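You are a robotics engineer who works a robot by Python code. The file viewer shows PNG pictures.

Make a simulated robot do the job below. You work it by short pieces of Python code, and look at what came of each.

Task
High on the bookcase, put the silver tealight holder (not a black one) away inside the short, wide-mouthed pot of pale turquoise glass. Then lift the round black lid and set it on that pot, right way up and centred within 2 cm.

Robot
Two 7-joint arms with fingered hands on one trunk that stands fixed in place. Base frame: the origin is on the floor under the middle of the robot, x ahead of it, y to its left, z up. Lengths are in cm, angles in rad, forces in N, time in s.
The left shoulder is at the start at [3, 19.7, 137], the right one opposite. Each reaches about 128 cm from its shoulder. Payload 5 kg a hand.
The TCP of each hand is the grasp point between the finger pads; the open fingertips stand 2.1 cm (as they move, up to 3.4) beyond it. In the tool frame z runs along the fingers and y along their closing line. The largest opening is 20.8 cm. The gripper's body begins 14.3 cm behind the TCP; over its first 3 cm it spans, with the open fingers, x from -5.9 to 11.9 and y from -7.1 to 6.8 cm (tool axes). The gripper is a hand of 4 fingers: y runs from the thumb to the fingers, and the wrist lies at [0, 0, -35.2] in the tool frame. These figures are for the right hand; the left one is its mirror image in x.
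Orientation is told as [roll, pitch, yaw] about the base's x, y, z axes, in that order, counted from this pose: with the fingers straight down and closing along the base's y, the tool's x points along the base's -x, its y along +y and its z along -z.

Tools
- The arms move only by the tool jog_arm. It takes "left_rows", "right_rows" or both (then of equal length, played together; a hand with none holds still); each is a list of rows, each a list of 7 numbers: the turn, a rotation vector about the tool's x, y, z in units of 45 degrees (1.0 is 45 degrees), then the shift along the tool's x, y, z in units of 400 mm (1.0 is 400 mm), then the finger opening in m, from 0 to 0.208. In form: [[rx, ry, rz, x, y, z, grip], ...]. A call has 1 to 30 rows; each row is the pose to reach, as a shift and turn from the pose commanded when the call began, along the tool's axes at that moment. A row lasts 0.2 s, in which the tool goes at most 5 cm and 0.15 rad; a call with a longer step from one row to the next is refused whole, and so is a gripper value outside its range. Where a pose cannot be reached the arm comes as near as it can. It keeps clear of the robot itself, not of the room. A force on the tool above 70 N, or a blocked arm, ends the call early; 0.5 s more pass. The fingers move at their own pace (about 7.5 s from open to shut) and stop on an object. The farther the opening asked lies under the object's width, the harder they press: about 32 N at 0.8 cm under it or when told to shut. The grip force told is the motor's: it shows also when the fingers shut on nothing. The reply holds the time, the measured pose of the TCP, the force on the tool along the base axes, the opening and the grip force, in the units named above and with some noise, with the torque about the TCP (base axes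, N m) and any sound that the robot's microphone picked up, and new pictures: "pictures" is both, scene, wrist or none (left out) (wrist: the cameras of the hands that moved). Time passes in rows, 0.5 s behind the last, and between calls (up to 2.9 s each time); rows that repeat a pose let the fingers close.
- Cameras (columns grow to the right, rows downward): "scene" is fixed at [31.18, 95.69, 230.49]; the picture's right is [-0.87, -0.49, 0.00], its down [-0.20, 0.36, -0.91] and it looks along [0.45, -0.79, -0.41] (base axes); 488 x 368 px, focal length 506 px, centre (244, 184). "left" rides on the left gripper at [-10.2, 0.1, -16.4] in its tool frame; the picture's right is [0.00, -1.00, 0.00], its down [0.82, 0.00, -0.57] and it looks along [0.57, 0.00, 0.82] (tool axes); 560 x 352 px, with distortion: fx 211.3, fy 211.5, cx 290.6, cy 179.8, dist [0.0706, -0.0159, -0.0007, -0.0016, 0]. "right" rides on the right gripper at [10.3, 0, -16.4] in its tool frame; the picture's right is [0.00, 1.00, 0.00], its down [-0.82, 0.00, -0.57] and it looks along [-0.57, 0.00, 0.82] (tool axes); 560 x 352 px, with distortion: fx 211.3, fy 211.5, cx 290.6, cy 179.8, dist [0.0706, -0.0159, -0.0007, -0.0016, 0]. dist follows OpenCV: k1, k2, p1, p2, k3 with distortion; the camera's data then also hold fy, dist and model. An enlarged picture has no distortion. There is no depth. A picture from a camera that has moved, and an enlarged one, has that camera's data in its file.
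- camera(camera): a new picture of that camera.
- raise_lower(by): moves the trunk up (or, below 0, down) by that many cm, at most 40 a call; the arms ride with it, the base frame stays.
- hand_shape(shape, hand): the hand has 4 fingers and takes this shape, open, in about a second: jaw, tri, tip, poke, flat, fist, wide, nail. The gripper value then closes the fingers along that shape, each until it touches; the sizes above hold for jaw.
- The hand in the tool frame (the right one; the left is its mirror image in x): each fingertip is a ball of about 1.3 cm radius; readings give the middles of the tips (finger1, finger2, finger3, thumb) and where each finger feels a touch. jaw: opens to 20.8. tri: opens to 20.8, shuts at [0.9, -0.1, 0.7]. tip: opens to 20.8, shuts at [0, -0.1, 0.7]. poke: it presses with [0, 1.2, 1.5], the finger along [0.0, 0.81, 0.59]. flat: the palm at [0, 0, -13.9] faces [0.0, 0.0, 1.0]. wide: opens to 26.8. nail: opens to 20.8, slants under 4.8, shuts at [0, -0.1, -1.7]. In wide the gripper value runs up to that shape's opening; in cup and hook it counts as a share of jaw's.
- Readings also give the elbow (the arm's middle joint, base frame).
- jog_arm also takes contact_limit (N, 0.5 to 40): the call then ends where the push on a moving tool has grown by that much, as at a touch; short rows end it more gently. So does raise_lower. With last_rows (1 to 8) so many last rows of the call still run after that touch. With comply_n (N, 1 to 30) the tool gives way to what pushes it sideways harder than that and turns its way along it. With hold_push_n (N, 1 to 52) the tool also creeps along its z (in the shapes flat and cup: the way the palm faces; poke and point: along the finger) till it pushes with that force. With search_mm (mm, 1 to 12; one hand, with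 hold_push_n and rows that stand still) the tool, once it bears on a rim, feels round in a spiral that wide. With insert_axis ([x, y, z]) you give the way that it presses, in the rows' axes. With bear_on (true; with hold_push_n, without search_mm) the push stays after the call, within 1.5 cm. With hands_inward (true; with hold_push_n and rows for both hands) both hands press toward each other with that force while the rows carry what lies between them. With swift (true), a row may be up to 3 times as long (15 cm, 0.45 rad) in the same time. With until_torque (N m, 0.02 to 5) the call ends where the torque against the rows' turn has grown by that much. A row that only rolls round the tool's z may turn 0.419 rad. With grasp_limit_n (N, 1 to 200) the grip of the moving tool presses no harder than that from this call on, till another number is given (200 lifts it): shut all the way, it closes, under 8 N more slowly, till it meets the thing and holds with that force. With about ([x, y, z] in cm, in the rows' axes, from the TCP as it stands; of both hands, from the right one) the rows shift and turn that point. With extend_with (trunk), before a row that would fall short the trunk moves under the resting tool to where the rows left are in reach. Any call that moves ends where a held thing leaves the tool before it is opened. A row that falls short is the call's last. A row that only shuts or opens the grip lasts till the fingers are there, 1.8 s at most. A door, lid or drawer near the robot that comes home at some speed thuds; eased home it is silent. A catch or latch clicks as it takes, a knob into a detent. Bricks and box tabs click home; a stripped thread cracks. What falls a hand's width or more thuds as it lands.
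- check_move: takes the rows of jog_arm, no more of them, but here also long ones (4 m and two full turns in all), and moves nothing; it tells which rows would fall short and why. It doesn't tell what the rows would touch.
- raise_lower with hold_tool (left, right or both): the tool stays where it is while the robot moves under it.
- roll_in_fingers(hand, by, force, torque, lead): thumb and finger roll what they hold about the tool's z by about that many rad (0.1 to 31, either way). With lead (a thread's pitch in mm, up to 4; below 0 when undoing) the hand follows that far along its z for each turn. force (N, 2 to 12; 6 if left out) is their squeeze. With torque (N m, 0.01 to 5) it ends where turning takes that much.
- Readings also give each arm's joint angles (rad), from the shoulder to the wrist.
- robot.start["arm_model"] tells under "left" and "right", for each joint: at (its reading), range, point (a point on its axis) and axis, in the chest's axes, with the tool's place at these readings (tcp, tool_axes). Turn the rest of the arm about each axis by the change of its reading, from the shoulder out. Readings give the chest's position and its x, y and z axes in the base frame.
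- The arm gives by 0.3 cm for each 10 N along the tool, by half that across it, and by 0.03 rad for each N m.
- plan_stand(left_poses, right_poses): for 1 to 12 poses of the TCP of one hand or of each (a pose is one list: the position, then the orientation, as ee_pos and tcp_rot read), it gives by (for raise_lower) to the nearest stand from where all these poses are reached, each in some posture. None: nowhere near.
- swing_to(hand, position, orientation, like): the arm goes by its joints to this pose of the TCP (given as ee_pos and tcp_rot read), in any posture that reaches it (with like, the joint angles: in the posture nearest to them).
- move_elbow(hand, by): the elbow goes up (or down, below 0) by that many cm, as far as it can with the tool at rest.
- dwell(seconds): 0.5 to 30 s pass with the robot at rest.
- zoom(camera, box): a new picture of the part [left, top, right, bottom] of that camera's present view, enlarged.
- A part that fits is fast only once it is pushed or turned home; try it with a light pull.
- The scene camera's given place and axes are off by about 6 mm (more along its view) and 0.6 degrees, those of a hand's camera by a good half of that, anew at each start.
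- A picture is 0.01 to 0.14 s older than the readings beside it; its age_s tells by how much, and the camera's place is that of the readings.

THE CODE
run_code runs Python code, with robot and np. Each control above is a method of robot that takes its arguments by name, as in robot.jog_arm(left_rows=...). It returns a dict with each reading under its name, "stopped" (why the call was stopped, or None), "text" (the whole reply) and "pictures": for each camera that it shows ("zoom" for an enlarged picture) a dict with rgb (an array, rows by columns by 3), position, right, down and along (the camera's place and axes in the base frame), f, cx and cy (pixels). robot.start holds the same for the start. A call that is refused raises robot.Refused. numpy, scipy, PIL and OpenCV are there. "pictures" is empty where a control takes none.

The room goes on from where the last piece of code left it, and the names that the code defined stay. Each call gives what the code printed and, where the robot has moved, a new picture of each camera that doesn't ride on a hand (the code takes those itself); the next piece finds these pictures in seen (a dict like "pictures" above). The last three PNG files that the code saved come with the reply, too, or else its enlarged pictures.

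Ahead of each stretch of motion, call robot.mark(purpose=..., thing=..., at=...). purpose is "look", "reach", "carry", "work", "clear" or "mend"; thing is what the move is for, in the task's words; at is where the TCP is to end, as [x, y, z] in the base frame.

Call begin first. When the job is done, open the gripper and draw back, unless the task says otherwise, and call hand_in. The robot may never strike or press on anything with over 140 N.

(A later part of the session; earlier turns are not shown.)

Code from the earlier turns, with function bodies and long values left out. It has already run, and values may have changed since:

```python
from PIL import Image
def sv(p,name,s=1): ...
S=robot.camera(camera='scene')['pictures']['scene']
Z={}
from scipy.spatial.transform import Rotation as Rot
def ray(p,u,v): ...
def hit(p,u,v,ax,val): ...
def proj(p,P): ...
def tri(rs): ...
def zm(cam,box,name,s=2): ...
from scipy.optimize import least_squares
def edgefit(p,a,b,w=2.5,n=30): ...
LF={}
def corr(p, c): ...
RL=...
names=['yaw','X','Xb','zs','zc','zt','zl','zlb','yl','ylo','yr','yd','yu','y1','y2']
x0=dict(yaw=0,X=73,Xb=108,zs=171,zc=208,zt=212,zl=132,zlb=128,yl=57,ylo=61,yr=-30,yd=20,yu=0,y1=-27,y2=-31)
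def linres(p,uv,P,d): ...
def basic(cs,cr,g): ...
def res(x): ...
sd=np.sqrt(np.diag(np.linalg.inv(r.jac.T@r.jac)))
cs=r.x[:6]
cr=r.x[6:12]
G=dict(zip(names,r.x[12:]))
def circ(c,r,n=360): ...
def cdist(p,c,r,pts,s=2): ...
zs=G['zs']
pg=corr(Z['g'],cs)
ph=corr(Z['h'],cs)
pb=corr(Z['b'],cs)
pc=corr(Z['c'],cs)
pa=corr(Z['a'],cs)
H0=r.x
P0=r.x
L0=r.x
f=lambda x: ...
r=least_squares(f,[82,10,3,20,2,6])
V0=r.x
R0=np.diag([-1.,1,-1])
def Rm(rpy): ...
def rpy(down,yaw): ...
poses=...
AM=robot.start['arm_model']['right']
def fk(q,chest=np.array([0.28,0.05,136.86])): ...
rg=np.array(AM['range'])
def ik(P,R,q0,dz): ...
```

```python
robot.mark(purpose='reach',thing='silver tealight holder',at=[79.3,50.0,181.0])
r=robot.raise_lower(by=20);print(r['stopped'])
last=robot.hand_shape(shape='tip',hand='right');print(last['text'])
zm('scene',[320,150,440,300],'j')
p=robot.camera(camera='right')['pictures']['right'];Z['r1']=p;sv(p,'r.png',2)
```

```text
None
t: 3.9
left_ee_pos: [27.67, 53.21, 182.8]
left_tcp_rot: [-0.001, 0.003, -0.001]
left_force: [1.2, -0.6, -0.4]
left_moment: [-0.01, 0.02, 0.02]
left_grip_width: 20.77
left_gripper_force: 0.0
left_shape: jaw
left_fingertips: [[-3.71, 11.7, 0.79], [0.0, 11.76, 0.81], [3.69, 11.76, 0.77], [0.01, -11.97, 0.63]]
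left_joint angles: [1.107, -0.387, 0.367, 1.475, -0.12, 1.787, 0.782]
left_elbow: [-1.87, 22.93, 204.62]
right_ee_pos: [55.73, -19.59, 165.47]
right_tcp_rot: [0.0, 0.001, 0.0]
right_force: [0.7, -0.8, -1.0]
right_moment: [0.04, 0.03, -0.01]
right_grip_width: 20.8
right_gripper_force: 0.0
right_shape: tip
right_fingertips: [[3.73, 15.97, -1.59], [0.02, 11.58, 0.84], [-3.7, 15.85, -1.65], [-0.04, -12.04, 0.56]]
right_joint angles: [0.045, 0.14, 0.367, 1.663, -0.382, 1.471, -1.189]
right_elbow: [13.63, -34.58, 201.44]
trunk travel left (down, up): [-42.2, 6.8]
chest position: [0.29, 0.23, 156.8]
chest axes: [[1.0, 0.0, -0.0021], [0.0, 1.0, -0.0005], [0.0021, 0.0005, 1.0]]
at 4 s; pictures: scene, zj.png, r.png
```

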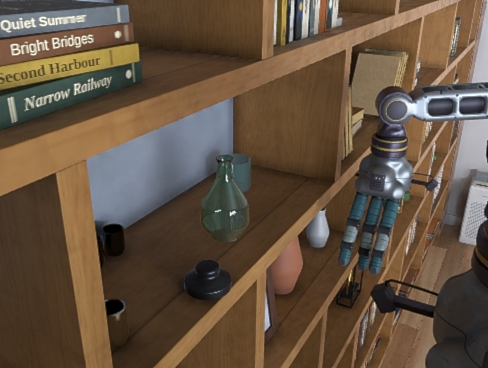

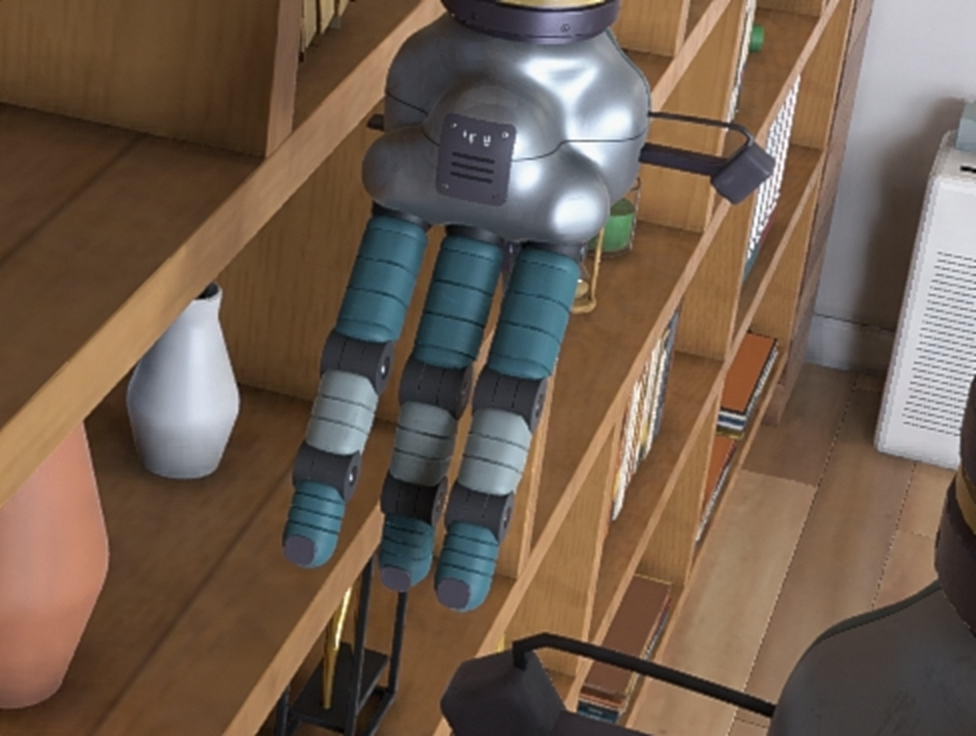

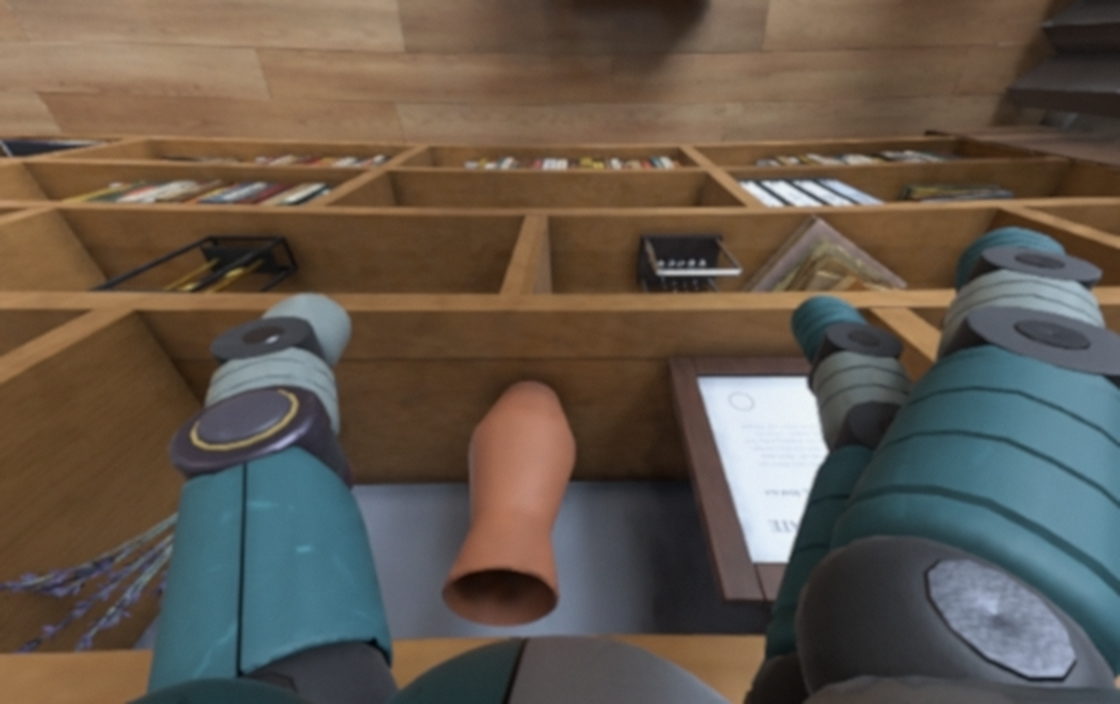

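```python
from scipy.interpolate import CubicSpline,PchipInterpolator
def RW(w): return Rm(rpy(w[3],w[4]))
def seg(a,b,r0,r1,n=6): return [list(np.array(a)+(np.array(b)-np.array(a))*t)+[r0+(r1-r0)*t] for t in np.linspace(0,1,n)]
def hand(op,held=None):
    h={}
    h['finger']=seg([0,op/2+1.3,.8],[0,max(op/2+3.5,7.5),-7],1.3,1.8)+seg([0,max(op/2+3.5,7.5),-7],[0,5,-14],1.8,1.8)
    h['thumb']=seg([0,-op/2-1.5,.6],[0,-max(op/2+3.5,7.5),-7],1.5,2.2)+seg([0,-max(op/2+3.5,7.5),-7],[0,-5,-14],2.2,2.2)
    h['spare']=sum([seg([s,15.9,-1.6],[s,5,-14],1.4,1.9,10) for s in(3.7,-3.7)],[])
    h['palm']=[[0,0,-18,7],[3.7,4.5,-15.5,2.7],[-3.7,4.5,-15.5,2.7]]
    h['wrist']=seg([0,0,-24],[0,0,-35.2],4.7,4.7,5)
    h['cam']=[[11,0,-17.4,2.0],[8,0,-17,1.]]
    return {k:np.array(v) for k,v in h.items()}
def sdbox(P,lo,hi):
    lo=np.array(lo);hi=np.array(hi);q=abs(P-(lo+hi)/2)-(hi-lo)/2
    return np.linalg.norm(np.maximum(q,0),axis=1)+np.minimum(q.max(1),0)
def sdcyl(P,c,r,z0,z1):
    q=np.stack([np.linalg.norm(P[:,:2]-c,axis=1)-r,abs(P[:,2]-(z0+z1)/2)-(z1-z0)/2],1)
    return np.linalg.norm(np.maximum(q,0),axis=1)+np.minimum(q.max(1),0)
def env(P):
    zs=G['zs'];X=G['X']
    return dict(shelf=sdbox(P,[X,-200,zs-4],[103,200,zs]),ceil=sdbox(P,[X,-200,G['zc']],[103,200,260]),lwall=sdbox(P,[X,G['yl'],0],[103,G['yl']+4.3,250]),rwall=sdbox(P,[X,G['yr']-4,0],[103,G['yr'],250]),back=G['Xb']-P[:,0],low=sdbox(P,[X,-200,0],[103,200,zs-4]),
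      vase=np.min([sdcyl(P,V0[:2],r,zs,zs+h) for r,h in[(5.4,8.5),(4.8,10),(3.9,11.5),(3.1,13),(2.2,18.5)]],0),pot=sdcyl(P,P0[:2],P0[3],zs,zs+P0[2]),holder=sdcyl(P,H0[:2],H0[3],zs,zs+H0[2]),lid=np.minimum(sdcyl(P,L0[:2],4.4,zs,zs+2.4),sdcyl(P,L0[:2],2.3,zs,zs+4.6)))
def clear(W,ops,thr=5):
    m={}
    for i,(w,op) in enumerate(zip(W,np.broadcast_to(ops,len(W)))):
        R=RW(w)
        for k,v in hand(op).items():
            for e,d in env(v[:,:3]@R.T+w[:3]).items():
                d=(d-v[:,3]).min()
                if d<thr and d<m.get((k,e),(99,))[0]: m[(k,e)]=(round(float(d),1),i)
    return m
def path(wps,n,kind='cubic'):
    wps=np.array(wps,float);sc=np.array([1,1,1,.5,.5])
    t=np.r_[0,np.cumsum(np.linalg.norm(np.diff(wps,axis=0)*sc,axis=1))]
    f=CubicSpline(t,wps,bc_type='natural') if kind=='cubic' else PchipInterpolator(t,wps)
    u=np.linspace(0,1,401);v=np.minimum(1,np.minimum(u,1-u)/0.25);v=np.sin(v*np.pi/2)+0.05;s=np.r_[0,np.cumsum((v[1:]+v[:-1])/2)];s/=s[-1]
    return f(np.interp(np.arange(1,n+1)/n,u,s)*t[-1])
def rows(W,ops):
    Rc=RW(cur);o=[]
    for w,op in zip(W,np.broadcast_to(ops,len(W))):
        o.append([float(v) for v in np.r_[Rot.from_matrix(Rc.T@RW(w)).as_rotvec()/(np.pi/4),Rc.T@(w[:3]-cur[:3])/40,op/100]])
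    return o
def brief(r): print({k.replace('right_',''):v for k,v in r.items() if k.startswith('right') or k in('stopped','t') or 'sound' in k})
def go(W,ops,**kw):
    global cur,last
    W=np.array(W,float)
    last=robot.jog_arm(right_rows=rows(W,ops),**kw);cur=W[-1].copy();brief(last);print('cmd',cur,np.round(rpy(*cur[3:]),3).tolist());return last
cur=np.array([55.69,-19.6,165.38,90,0.])
print(robot.camera(camera='scene').keys())
def fwd(yaw): return np.array([np.cos(np.radians(yaw)),np.sin(np.radians(yaw)),0])
def tcp_for(pinch,down,yaw): return np.r_[np.array(pinch)-Rm(rpy(down,yaw))@[0,0,0.7],down,yaw]
for yaw in(45,50,55):
    g=tcp_for([H0[0],H0[1],zs+5.6],26,yaw);print(g,clear([g],7.5))
g=tcp_for([H0[0],H0[1],zs+5.6],26,50)
pre=g.copy();pre[:3]+=-9*fwd(50)+[0,0,4]
W=path([cur,[62,12,182,50,28],pre],26);print(pre,clear(W,np.linspace(20.8,7.5,26)))
print(robot.check_move(right_rows=rows(W,7.5))['text'])
```

```text
dict_keys(['stopped', 'text', 'taken', 'pictures'])
[ 78.82  49.57 181.28  26.    45.  ] {('finger', 'shelf'): (4.3, 0), ('finger', 'lwall'): (4.2, 0), ('finger', 'holder'): (1.5, 0), ('thumb', 'shelf'): (4.1, 0), ('thumb', 'holder'): (1.5, 0), ('spare', 'shelf'): (4.6, 0), ('spare', 'lwall'): (1.3, 0), ('cam', 'lid'): (5.0, 0)}
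[ 78.86  49.53 181.28  26.    50.  ] {('finger', 'shelf'): (4.3, 0), ('finger', 'lwall'): (4.6, 0), ('finger', 'holder'): (1.5, 0), ('thumb', 'shelf'): (4.1, 0), ('thumb', 'holder'): (1.5, 0), ('spare', 'lwall'): (2.2, 0), ('palm', 'lid'): (4.5, 0), ('cam', 'shelf'): (4.0, 0), ('cam', 'lid'): (3.3, 0)}
[ 78.9   49.5  181.28  26.    55.  ] {('finger', 'shelf'): (4.3, 0), ('finger', 'lwall'): (4.9, 0), ('finger', 'holder'): (1.5, 0), ('thumb', 'shelf'): (4.1, 0), ('thumb', 'holder'): (1.5, 0), ('spare', 'lwall'): (3.1, 0), ('palm', 'lid'): (3.7, 0), ('cam', 'shelf'): (2.9, 0), ('cam', 'lid'): (1.6, 0)}
[ 73.07  42.64 185.28  26.    50.  ] {('thumb', 'lid'): (3.2, 20)}
every row is in reach
right fingertips at the last pose, as now bent (base frame): [[58.8, 50.4, 182.9], [64.6, 50.6, 185.1], [60.9, 52.9, 189.5], [82.5, 35.2, 185.2]]
at 4 s; pictures: scene
```

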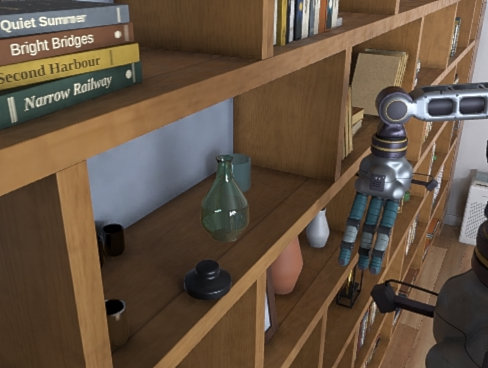

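```python
pre=g.copy();pre[:3]+=-9*fwd(50)+[0,0,4.5]
W=path([cur,[61,12,183,50,28],pre],26);ops=np.maximum(7.5,20.8-0.6*np.arange(1,27));print(clear(W,ops))
go(W,ops)
def wp(name,s=2):
    p=robot.camera(camera='right')['pictures']['right'];Z[name]=p
    Image.fromarray(p['rgb']).resize((560*s,352*s),Image.LANCZOS).save('r.png');return p
p=wp('r2');print({k:v for k,v in p.items() if k!='rgb'})
print(proj(p,[[H0[0],H0[1],zs],[H0[0],H0[1],zs+6.5]]))
zm('right',[210,80,370,180],'r2a');zm('scene',[85,240,225,355],'s2')
```

```text
{('thumb', 'lid'): (3.9, 20)}
{'stopped': None, 't': 10.6, 'ee_pos': [73.11, 42.46, 185.98], 'tcp_rot': [-0.004, -1.115, 0.874], 'force': [-0.7, 0.9, -0.5], 'moment': [-0.05, 0.01, 0.01], 'grip_width': 7.46, 'gripper_force': 0.1, 'shape': 'tip', 'fingertips': [[3.72, 16.37, -1.92], [0.02, 5.03, 0.79], [-3.72, 16.33, -2.07], [0.0, -5.26, 0.59]], 'joint angles': [-0.396, 0.586, 0.632, 1.386, -0.901, 0.506, -1.148], 'elbow': [29.38, -19.65, 197.67], "right joints allow a turn about the tool's z of": [5.411, -1.92]}
cmd [ 73.07  42.64 185.78  26.    50.  ] [0.0, -1.117, 0.873]
{'position': array([ 60.67,  27.65, 184.01]), 'right': array([-0.76,  0.65,  0.  ]), 'down': array([-0.1 , -0.12,  0.99]), 'along': array([0.64, 0.75, 0.15]), 'f': 211.3, 'cx': 290.6, 'cy': 179.8, 'fy': 211.5, 'dist': array([ 0.07, -0.02, -0.  , -0.  ,  0.  ]), 'model': 'radial', 'age_s': 0.038}
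[[292.24  77.88]
 [292.41 130.63]]
at 11 s; pictures: scene, r.png, zr2a.png, zs2.png
```

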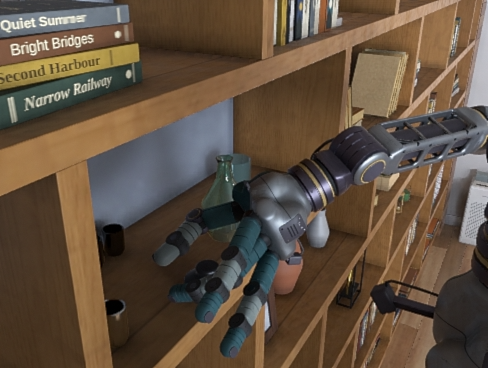

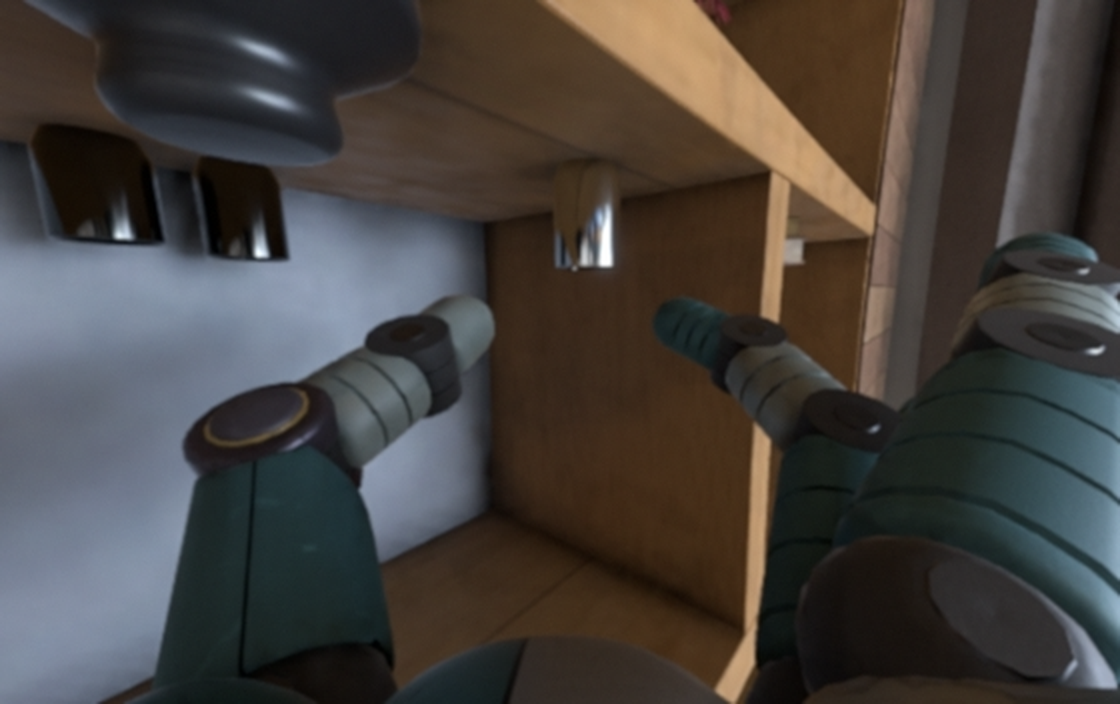

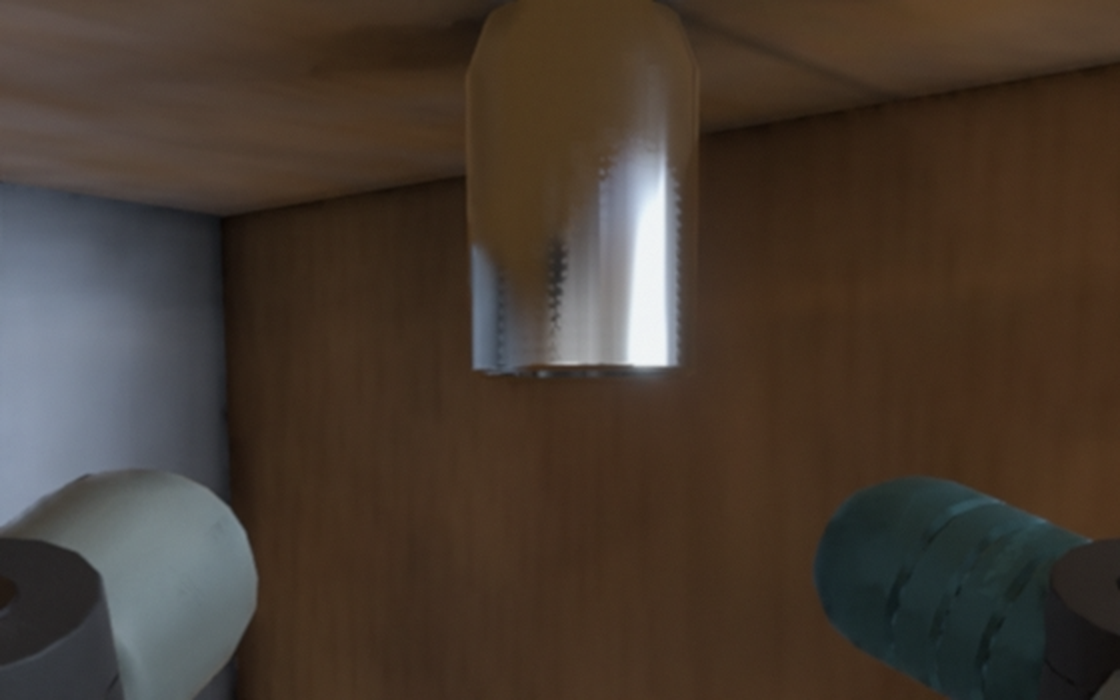

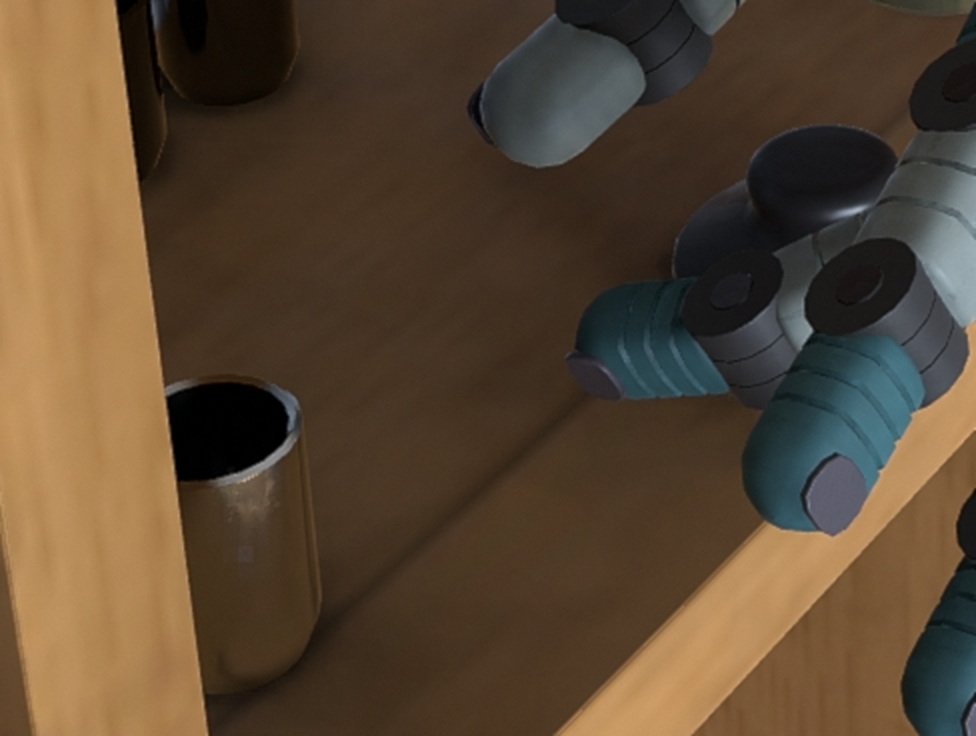

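```python
st2=dict(last)
zm('right',[225,50,425,175],'r2b');zm('right',[20,0,240,137],'r2c');zm('right',[220,215,420,340],'r2d')
```

```text
at 11 s; pictures: zr2b.png, zr2c.png, zr2d.png
```

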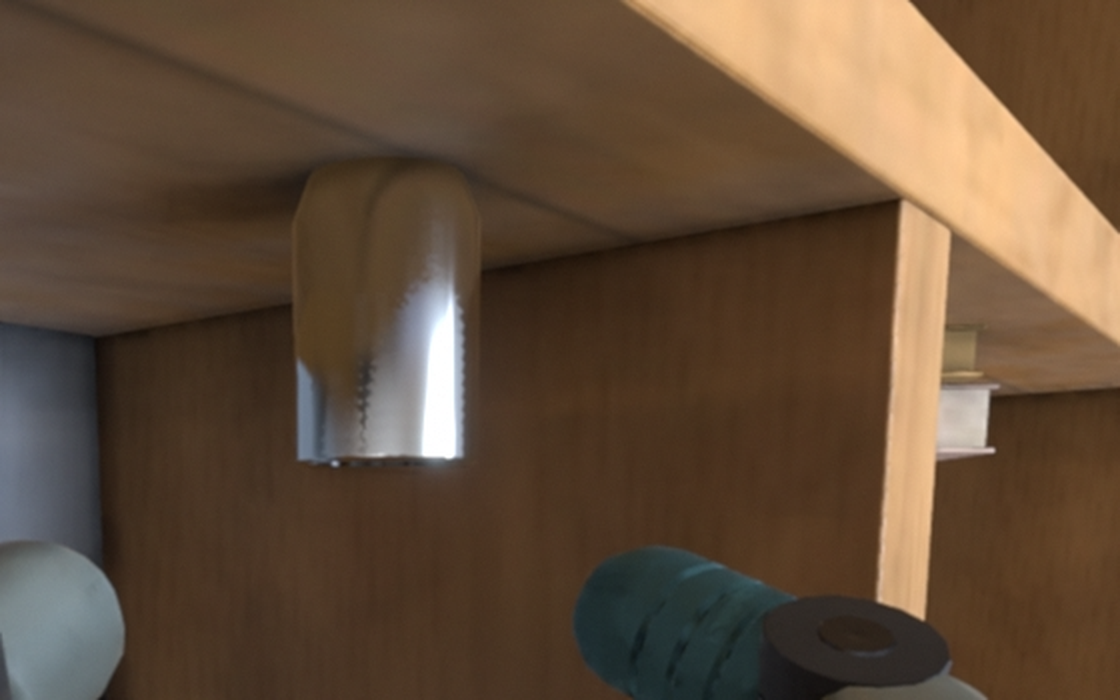

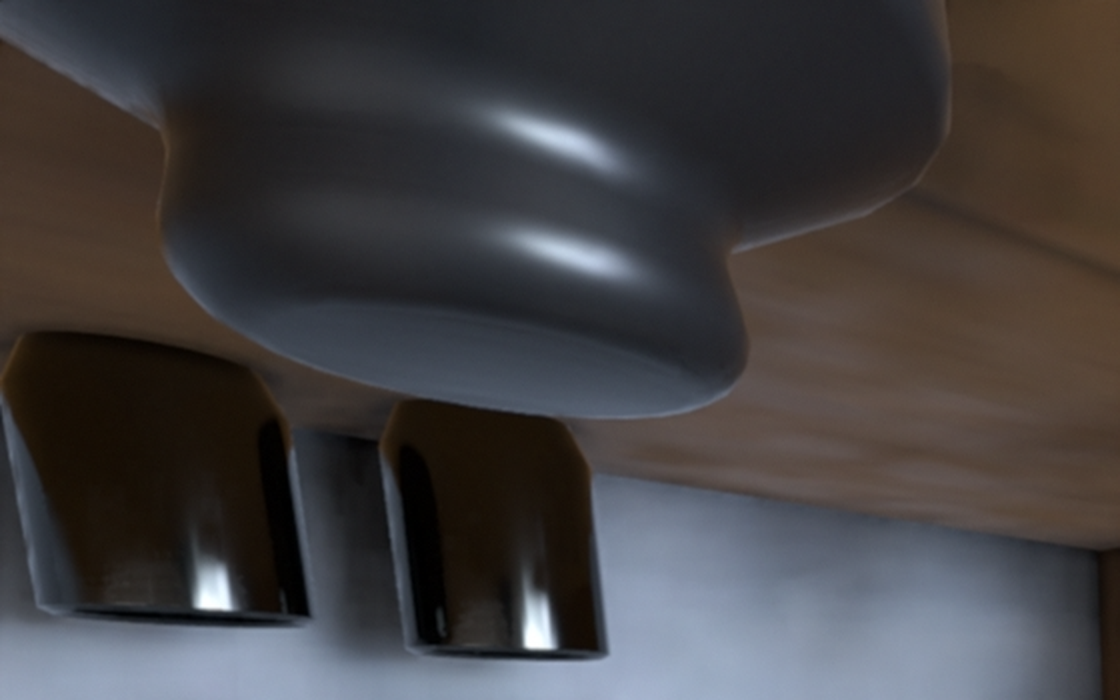

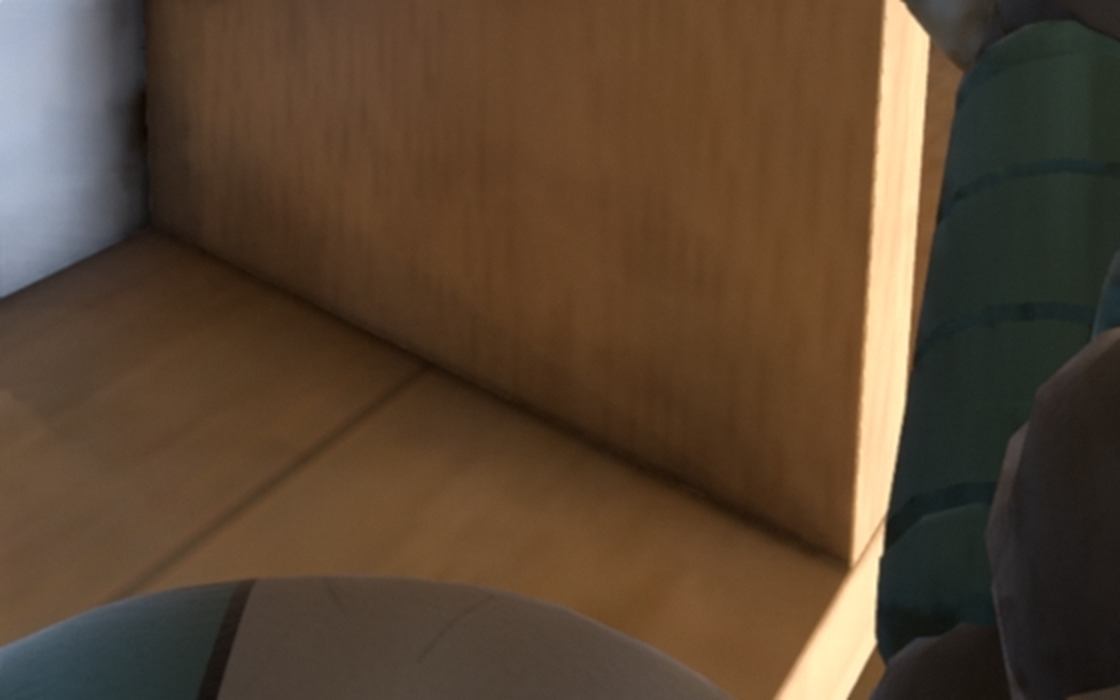

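```python
def tips(st): return np.array(st['right_ee_pos'])+np.array(st['right_fingertips'])@Rm(st['right_tcp_rot']).T
def sil(p,uv,c,r,s=2):
    o,d=ray(p,uv[0]/s,uv[1]/s);n=np.array([-d[1],d[0]]);n/=np.linalg.norm(n);v=np.array(c[:2])-o[:2]
    return (abs(v@n)-r)/np.linalg.norm(v)*p['f']*s
def objs(cs,cr,g,H,P,Ld,e2):
    zs=g['zs'];out=[]
    Rz=Rot.from_euler('z',g['yaw']).as_matrix();W=lambda *a:Rz@np.array(a)
    C=lambda n:corr(Z[n],cr+e2)
    pg=corr(Z['g'],cs);ph=corr(Z['h'],cs);pb=corr(Z['b'],cs)
    for n,Pt,uv in [('r2b',W(g['X'],g['yl'],zs),(900,199)),('r2b',W(g['X'],g['ylo'],zs),(950,231)),('r2b',W(g['Xb'],g['yl'],zs),(96,337)),('r2d',W(g['X'],g['yl'],g['zc']),(851,568)),('r2d',W(g['Xb'],g['yl'],g['zc']),(150,227))]:
        out+=list((proj(C(n),Pt)[0]*2-uv)/2.5)
    for uv in[(622,0),(1118,343)]: out.append(linres(C('r2b'),np.array(uv)/2,W(g['X'],0,zs),Rz[:,1])/0.002)
    T=tips(st2)
    for i,uv in[(1,(905,570)),(3,(150,578))]: out+=list((proj(corr(Z['r2a'],cr),T[i])[0]*2-uv)/10)
    for i,uv in[(3,(535,112)),(1,(633,343)),(2,(808,468))]: out+=list((proj(corr(Z['s2'],cs),T[i])[0]*2-uv)/10)
    x=H;out+=list(np.array(cdist(pg,[x[0],x[1],zs+x[2]],x[3],[(297,127),(345,108),(410,101),(490,114),(540,148),(552,190),(530,245),(470,292),(400,314),(322,318)])+cdist(pg,[x[0],x[1],zs],x[3]*0.8,[(380,708),(440,703),(500,680),(545,642)]))/6)
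    out+=list((proj(C('r2a'),[x[0],x[1],zs+x[2]])[0]*2-(581,371))/3)+[sil(C('r2a'),(473,360),x,x[3])/4,sil(C('r2a'),(690,360),x,x[3])/4]
    x=P;out+=list(np.array(cdist(ph,[x[0],x[1],zs+x[2]],x[3],[(325,140),(380,129),(440,126),(520,135),(590,161),(619,200),(590,235),(520,258),(440,266),(400,264)])+cdist(ph,[x[0],x[1],zs],x[3]*0.97,[(525,600),(570,583),(600,555)]))/5)
    x=Ld;out+=list(np.array(cdist(pb,[x[0],x[1],zs],x[2],[(195,385),(230,422),(280,444),(340,451),(400,446),(460,424),(500,390)],1.5)+cdist(pb,[x[0],x[1],zs+x[3]],x[2],[(186,320),(517,305),(400,400),(300,403),(480,362),(205,360)],1.5)+cdist(pb,[x[0],x[1],zs+x[5]],x[4],[(265,222),(435,218),(350,168),(370,265)],1.5))/4)
    out+=[sil(C('r2c'),(158,215),x,x[4])/5,sil(C('r2c'),(748,345),x,x[4])/5,sil(C('r2c'),(950,80),x,x[2])/5]
    return out+list(e2/[.002,.002,.002,.1,.1,.1])
def res(x):
    g=dict(zip(names,x[12:27]));return basic(x[:6],x[6:12],g)+objs(x[:6],x[6:12],g,x[27:31],x[31:35],x[35:41],x[41:47])
xx=np.r_[cs,cr,[G[n] for n in names],H0,P0,L0,np.zeros(6)]
r=least_squares(res,xx,loss='soft_l1',x_scale='jac');xx=r.x
sd=np.sqrt(np.diag(np.linalg.inv(r.jac.T@r.jac)))
cs=xx[:6];cr=xx[6:12];G=dict(zip(names,xx[12:27]));H0,P0,L0=xx[27:31],xx[31:35],xx[35:41]
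print(cs*[57,57,57,1,1,1],cr*[57,57,57,1,1,1]);print({k:round(float(v),3) for k,v in G.items()});print(H0,P0,L0,sd[27:41]);print(r.fun)
```

```text
[ 0.51  0.49 -0.24  0.02 -0.44 -0.53] [ 0.14  0.5  -0.    0.2   0.29 -0.39]
{'yaw': 0.002, 'X': 70.312, 'Xb': 102.292, 'zs': 175.943, 'zc': 211.48, 'zt': 215.596, 'zl': 136.106, 'zlb': 131.754, 'yl': 59.823, 'ylo': 64.042, 'yr': -26.396, 'yd': 19.037, 'yu': 18.95, 'y1': -25.728, 'y2': -29.998}
[79.07 50.63  6.47  2.19] [92.11 -9.88  8.    4.12] [74.31 31.04  4.37  1.45  2.24  4.28] [0.16 0.17 0.06 0.04 0.31 0.38 0.1  0.11 0.14 0.15 0.06 0.09 0.04 0.12]
[ 0.1   0.8   1.    0.39 -0.04  0.75  0.07 -0.37  0.48 -0.51 -0.01 -0.11  0.65  1.29  0.05  0.29  0.14  0.12 -0.89 -1.21 -0.36  0.12 -0.46  0.53 -0.06  0.07
 -0.15  0.27 -0.23 -0.13  0.31 -0.3   0.41 -1.24  0.42  0.22 -0.11  0.57 -0.21 -0.07  0.    0.09  0.27 -0.28  0.24 -0.05  0.86  0.83 -0.39  0.04 -0.73 -0.53
  0.42  1.45 -0.01  0.58  0.84 -0.78  0.71 -0.67 -0.42 -0.27 -0.26  0.12 -0.12  0.26  0.45 -0.81  0.4   1.39  0.25 -0.24  0.25  0.19  0.6  -0.03 -0.27 -0.2
 -0.51 -0.54  0.06  0.55  0.31  0.08 -0.02 -0.33  0.15  0.5   0.12 -0.31  0.56  0.43  0.33  0.21  0.35  0.38 -0.78 -1.11 -0.38  0.12  0.34  0.25 -0.12  0.03
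  0.27  0.14  0.07 -0.21  0.15  0.11 -0.48 -0.22 -0.36 -0.14 -0.32 -0.12 -0.21 -0.4   0.21  0.31  0.11  0.19 -0.69  0.24 -0.28  0.12  0.58  0.56 -0.11 -0.13
  0.64  0.04 -0.01 -0.12 -0.42  0.33 -0.12]
at 11 s; pictures: none, as the robot has not moved
```

```python
def tcp_for(pinch,down,yaw): return np.r_[np.array(pinch)-Rm(rpy(down,yaw))@[0,-0.05,0.7],down,yaw]
cur[:3]=0.25*cur[:3]+0.75*np.array(last['right_ee_pos'])
zs=G['zs']
g=tcp_for([H0[0],H0[1],zs+H0[2]-0.85],26,50)
robot.mark(purpose='reach',thing='silver tealight holder',at=[float(v) for v in g[:3]])
W=path([cur,g],8);ops=np.linspace(7.5,7.0,8);print(clear(W,ops,4))
go(W,ops)
p=wp('r3');zm('right',[200,75,380,190],'r3a');zm('scene',[80,275,190,358],'s3');st3=dict(last)
```

```text
{('finger', 'holder'): (1.4, 7), ('thumb', 'holder'): (1.3, 7), ('spare', 'lwall'): (2.3, 7), ('cam', 'lid'): (3.2, 7)}
{'stopped': None, 't': 12.8, 'ee_pos': [78.44, 50.01, 181.86], 'tcp_rot': [-0.004, -1.115, 0.874], 'force': [-0.4, 0.6, 0.3], 'moment': [0.0, -0.02, 0.03], 'grip_width': 6.89, 'gripper_force': 0.0, 'shape': 'tip', 'fingertips': [[3.72, 16.37, -1.92], [0.01, 4.68, 0.88], [-3.72, 16.33, -2.07], [-0.01, -5.13, 0.56]], 'joint angles': [-0.497, 0.798, 0.579, 1.157, -0.949, 0.522, -1.175], 'elbow': [34.36, -11.77, 192.73], "right joints allow a turn about the tool's z of": [5.411, -1.92]}
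cmd [ 78.62  50.18 181.88  26.    50.  ] [0.0, -1.117, 0.873]
at 13 s; pictures: scene, r.png, zr3a.png, zs3.png
```

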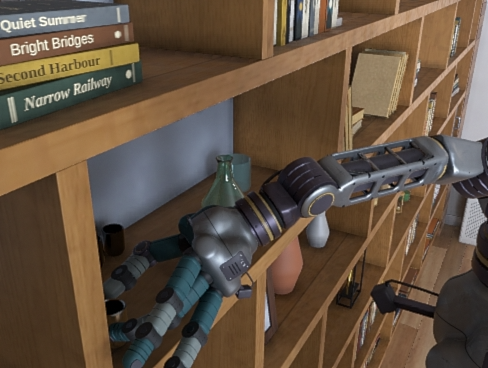

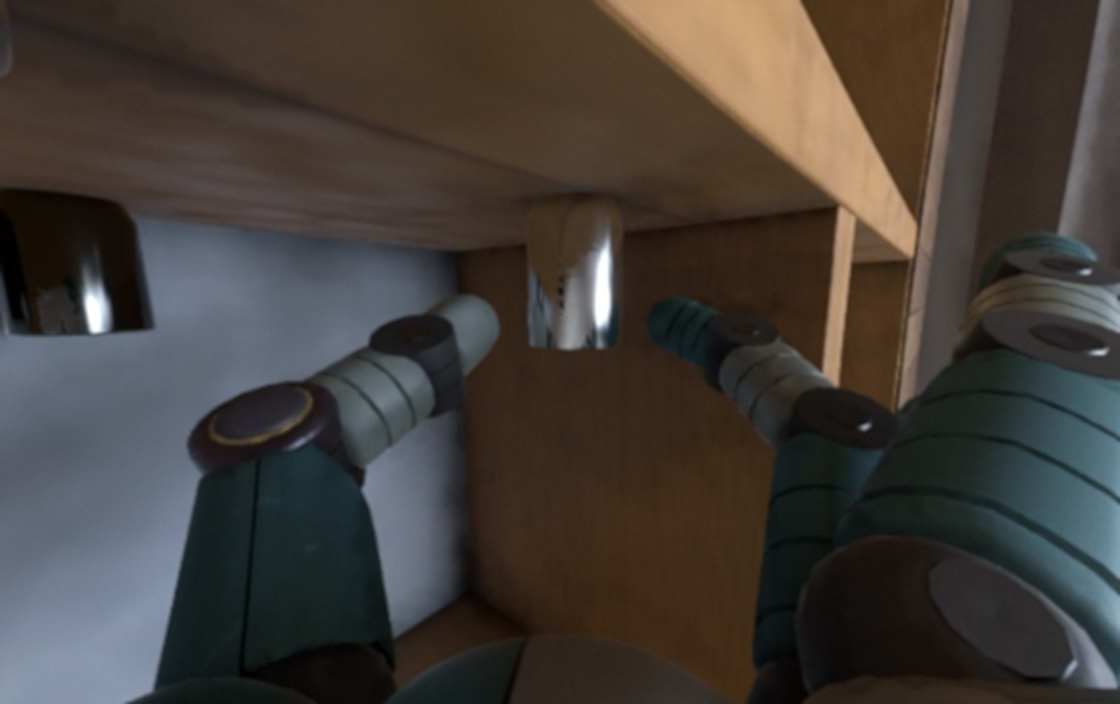

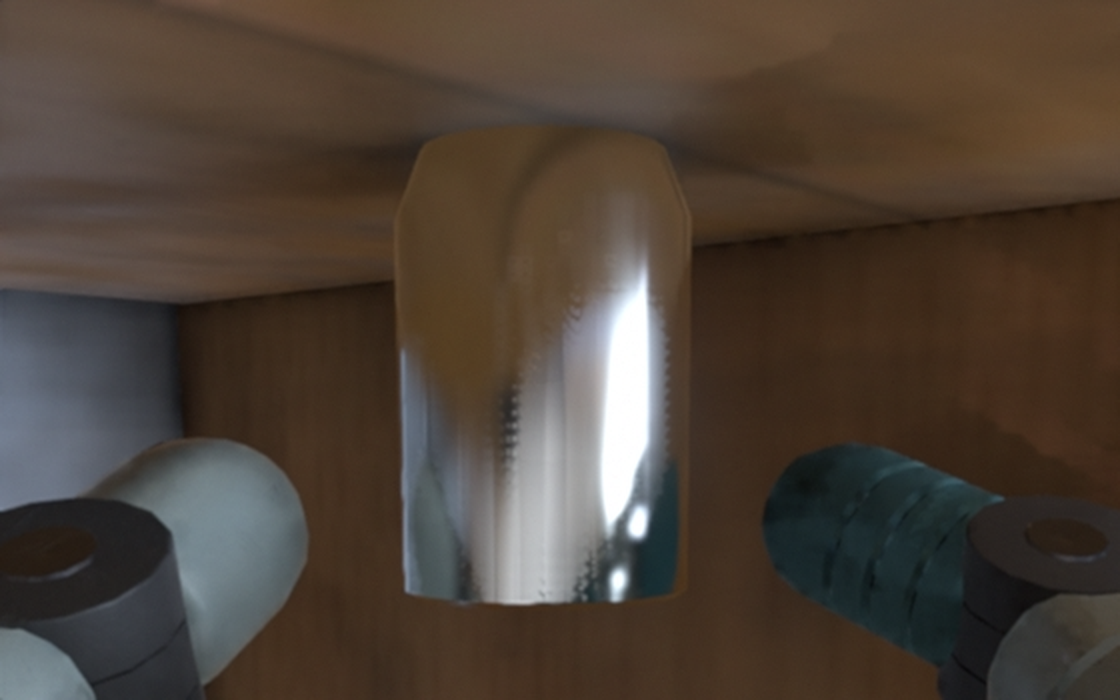

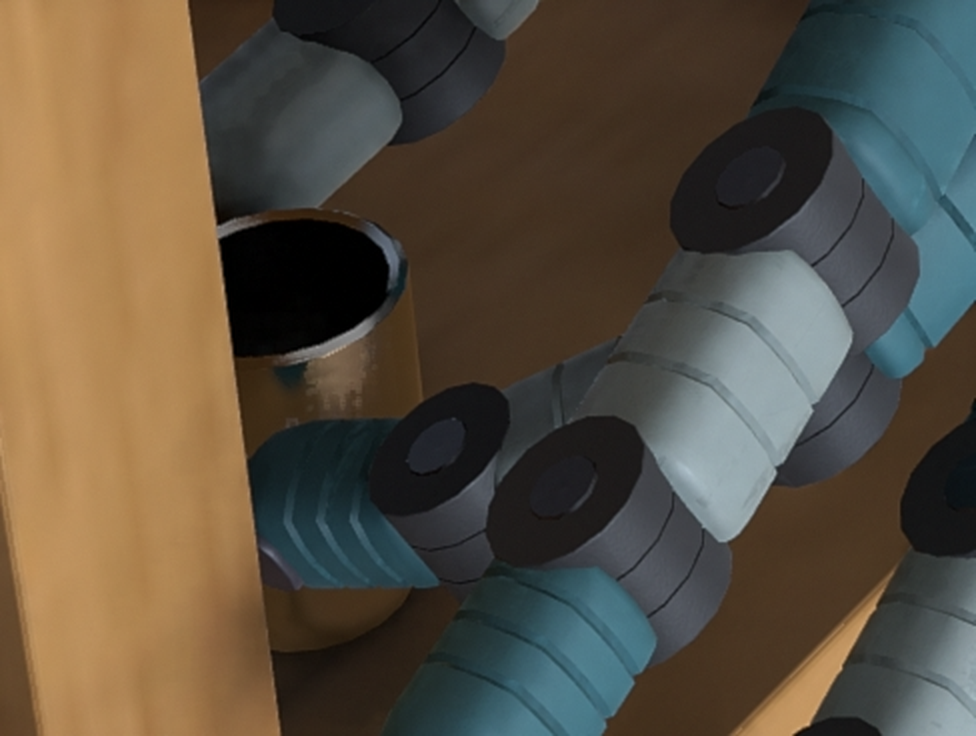

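```python
go([cur]*3,3.4,grasp_limit_n=12);print(last['text'])
zm('right',[200,75,380,190],'r4a');st4=dict(last)
```

```text
{'stopped': None, 't': 14.7, 'ee_pos': [78.35, 50.23, 181.84], 'tcp_rot': [-0.004, -1.114, 0.88], 'force': [-1.6, 0.5, -0.7], 'mean force': [-0.16, -0.04, -0.2], 'moment': [0.0, -0.13, 0.11], 'grip_width': 3.99, 'gripper_force': 12.2, 'shape': 'tip', 'fingertips': [[3.78, 13.29, 0.23], [-0.04, 3.07, 0.84], [-3.62, 13.58, -0.03], [0.08, -3.49, 0.5]], 'touch': [None, [0.0, 2.02, 0.86], [-4.01, 12.81, 0.56], [-0.02, -2.32, 0.45]], 'joint angles': [-0.497, 0.798, 0.581, 1.157, -0.949, 0.52, -1.176], 'elbow': [34.36, -11.77, 192.73], "right joints allow a turn about the tool's z of": [5.411, -1.92]}
cmd [ 78.62  50.18 181.88  26.    50.  ] [0.0, -1.117, 0.873]
t: 14.7
left_ee_pos: [27.72, 53.2, 182.76]
left_tcp_rot: [-0.001, 0.003, -0.001]
left_force: [0.4, -0.5, 0.0]
left_mean force: [0.03, -0.08, -0.06]
left_moment: [-0.04, 0.02, 0.02]
left_grip_width: 20.77
left_gripper_force: 0.1
left_shape: jaw
left_fingertips: [[-3.71, 11.7, 0.79], [0.0, 11.76, 0.81], [3.69, 11.76, 0.77], [0.01, -11.97, 0.63]]
left_joint angles: [1.107, -0.393, 0.367, 1.48, -0.119, 1.787, 0.782]
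left_elbow: [-2.22, 22.22, 204.64]
right_ee_pos: [78.35, 50.23, 181.84]
right_tcp_rot: [-0.004, -1.114, 0.88]
right_force: [-1.6, 0.5, -0.7]
right_mean force: [-0.16, -0.04, -0.2]
right_moment: [0.0, -0.13, 0.11]
right_grip_width: 3.99
right_gripper_force: 12.2
right_shape: tip
right_fingertips: [[3.78, 13.29, 0.23], [-0.04, 3.07, 0.84], [-3.62, 13.58, -0.03], [0.08, -3.49, 0.5]]
right_touch: [-, [0.0, 2.02, 0.86], [-4.01, 12.81, 0.56], [-0.02, -2.32, 0.45]]
right_joint angles: [-0.497, 0.798, 0.581, 1.157, -0.949, 0.52, -1.176]
right_elbow: [34.36, -11.77, 192.73]
right joints allow a turn about the tool's z of: [5.411, -1.92]
trunk travel left (down, up): [-42.2, 6.8]
chest position: [0.44, 0.37, 156.8]
chest axes: [[1.0, 0.0001, -0.0025], [-0.0001, 1.0, -0.0023], [0.0025, 0.0023, 1.0]]
at 15 s; pictures: scene, zr4a.png
```

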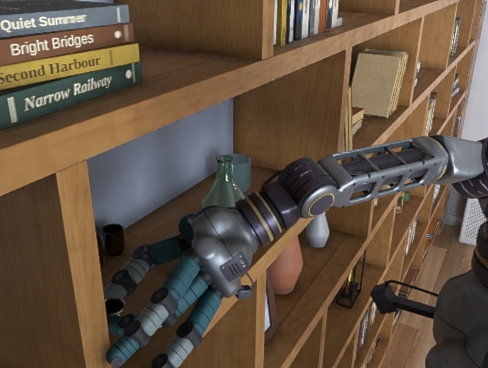

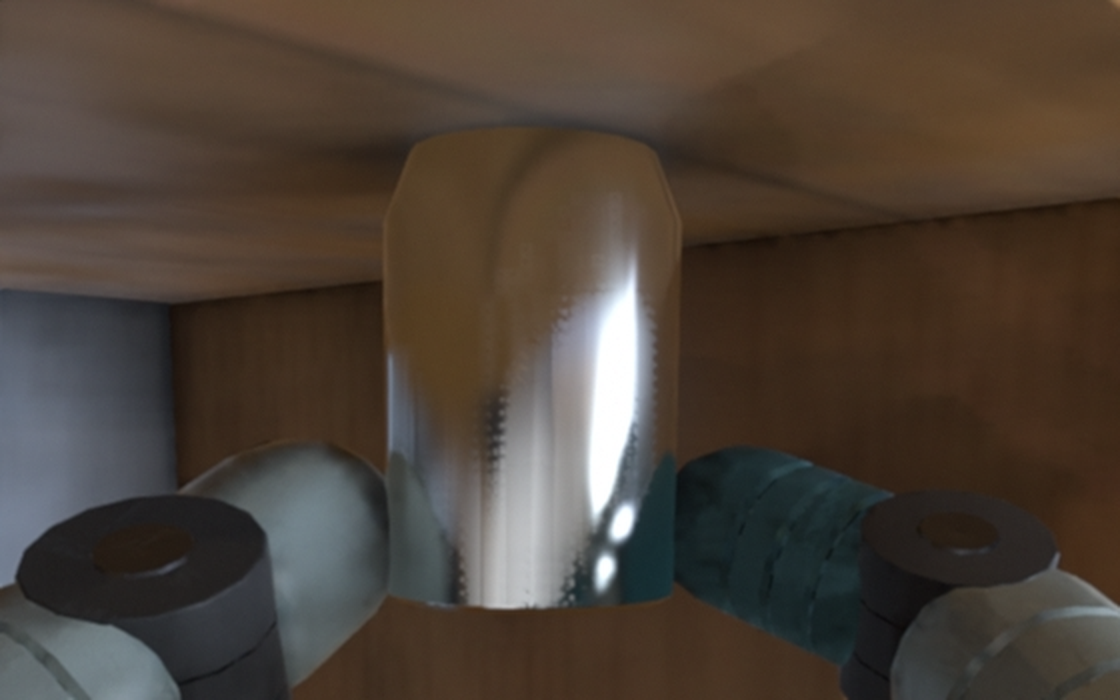

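```python
robot.mark(purpose='carry',thing='silver tealight holder',at=[91.5,-9.7,185.6])
up=np.array([74.5,43.5,188.5,26,48])
W=path([cur,cur+[-0.9,-0.3,2,0,0],up],8);print(clear(W,4,4))
go(W,3.4)
p=wp('r5');zm('right',[200,75,380,190],'r5a');zm('scene',[110,215,260,330],'s5');st5=dict(last)
```

```text
{('finger', 'holder'): (0.0, 0), ('thumb', 'holder'): (-0.4, 0), ('spare', 'lwall'): (2.6, 0), ('cam', 'lid'): (3.6, 0)}
{'stopped': None, 't': 17.4, 'ee_pos': [74.37, 43.44, 188.66], 'tcp_rot': [0.002, -1.116, 0.834], 'force': [0.7, -0.1, 0.4], 'moment': [0.0, 0.04, 0.05], 'grip_width': 3.97, 'gripper_force': 11.9, 'shape': 'tip', 'fingertips': [[3.7, 12.34, 0.6], [-0.02, 3.02, 0.79], [-3.76, 12.4, 0.53], [0.08, -3.49, 0.5]], 'touch': [None, [0.01, 2.02, 0.83], None, [0.09, -2.27, 0.5]], 'joint angles': [-0.457, 0.621, 0.606, 1.274, -0.894, 0.579, -1.152], 'elbow': [29.32, -17.44, 197.1], "right joints allow a turn about the tool's z of": [5.411, -1.92]}
cmd [ 74.5  43.5 188.5  26.   48. ] [0.0, -1.117, 0.838]
at 17 s; pictures: scene, r.png, zr5a.png, zs5.png
```

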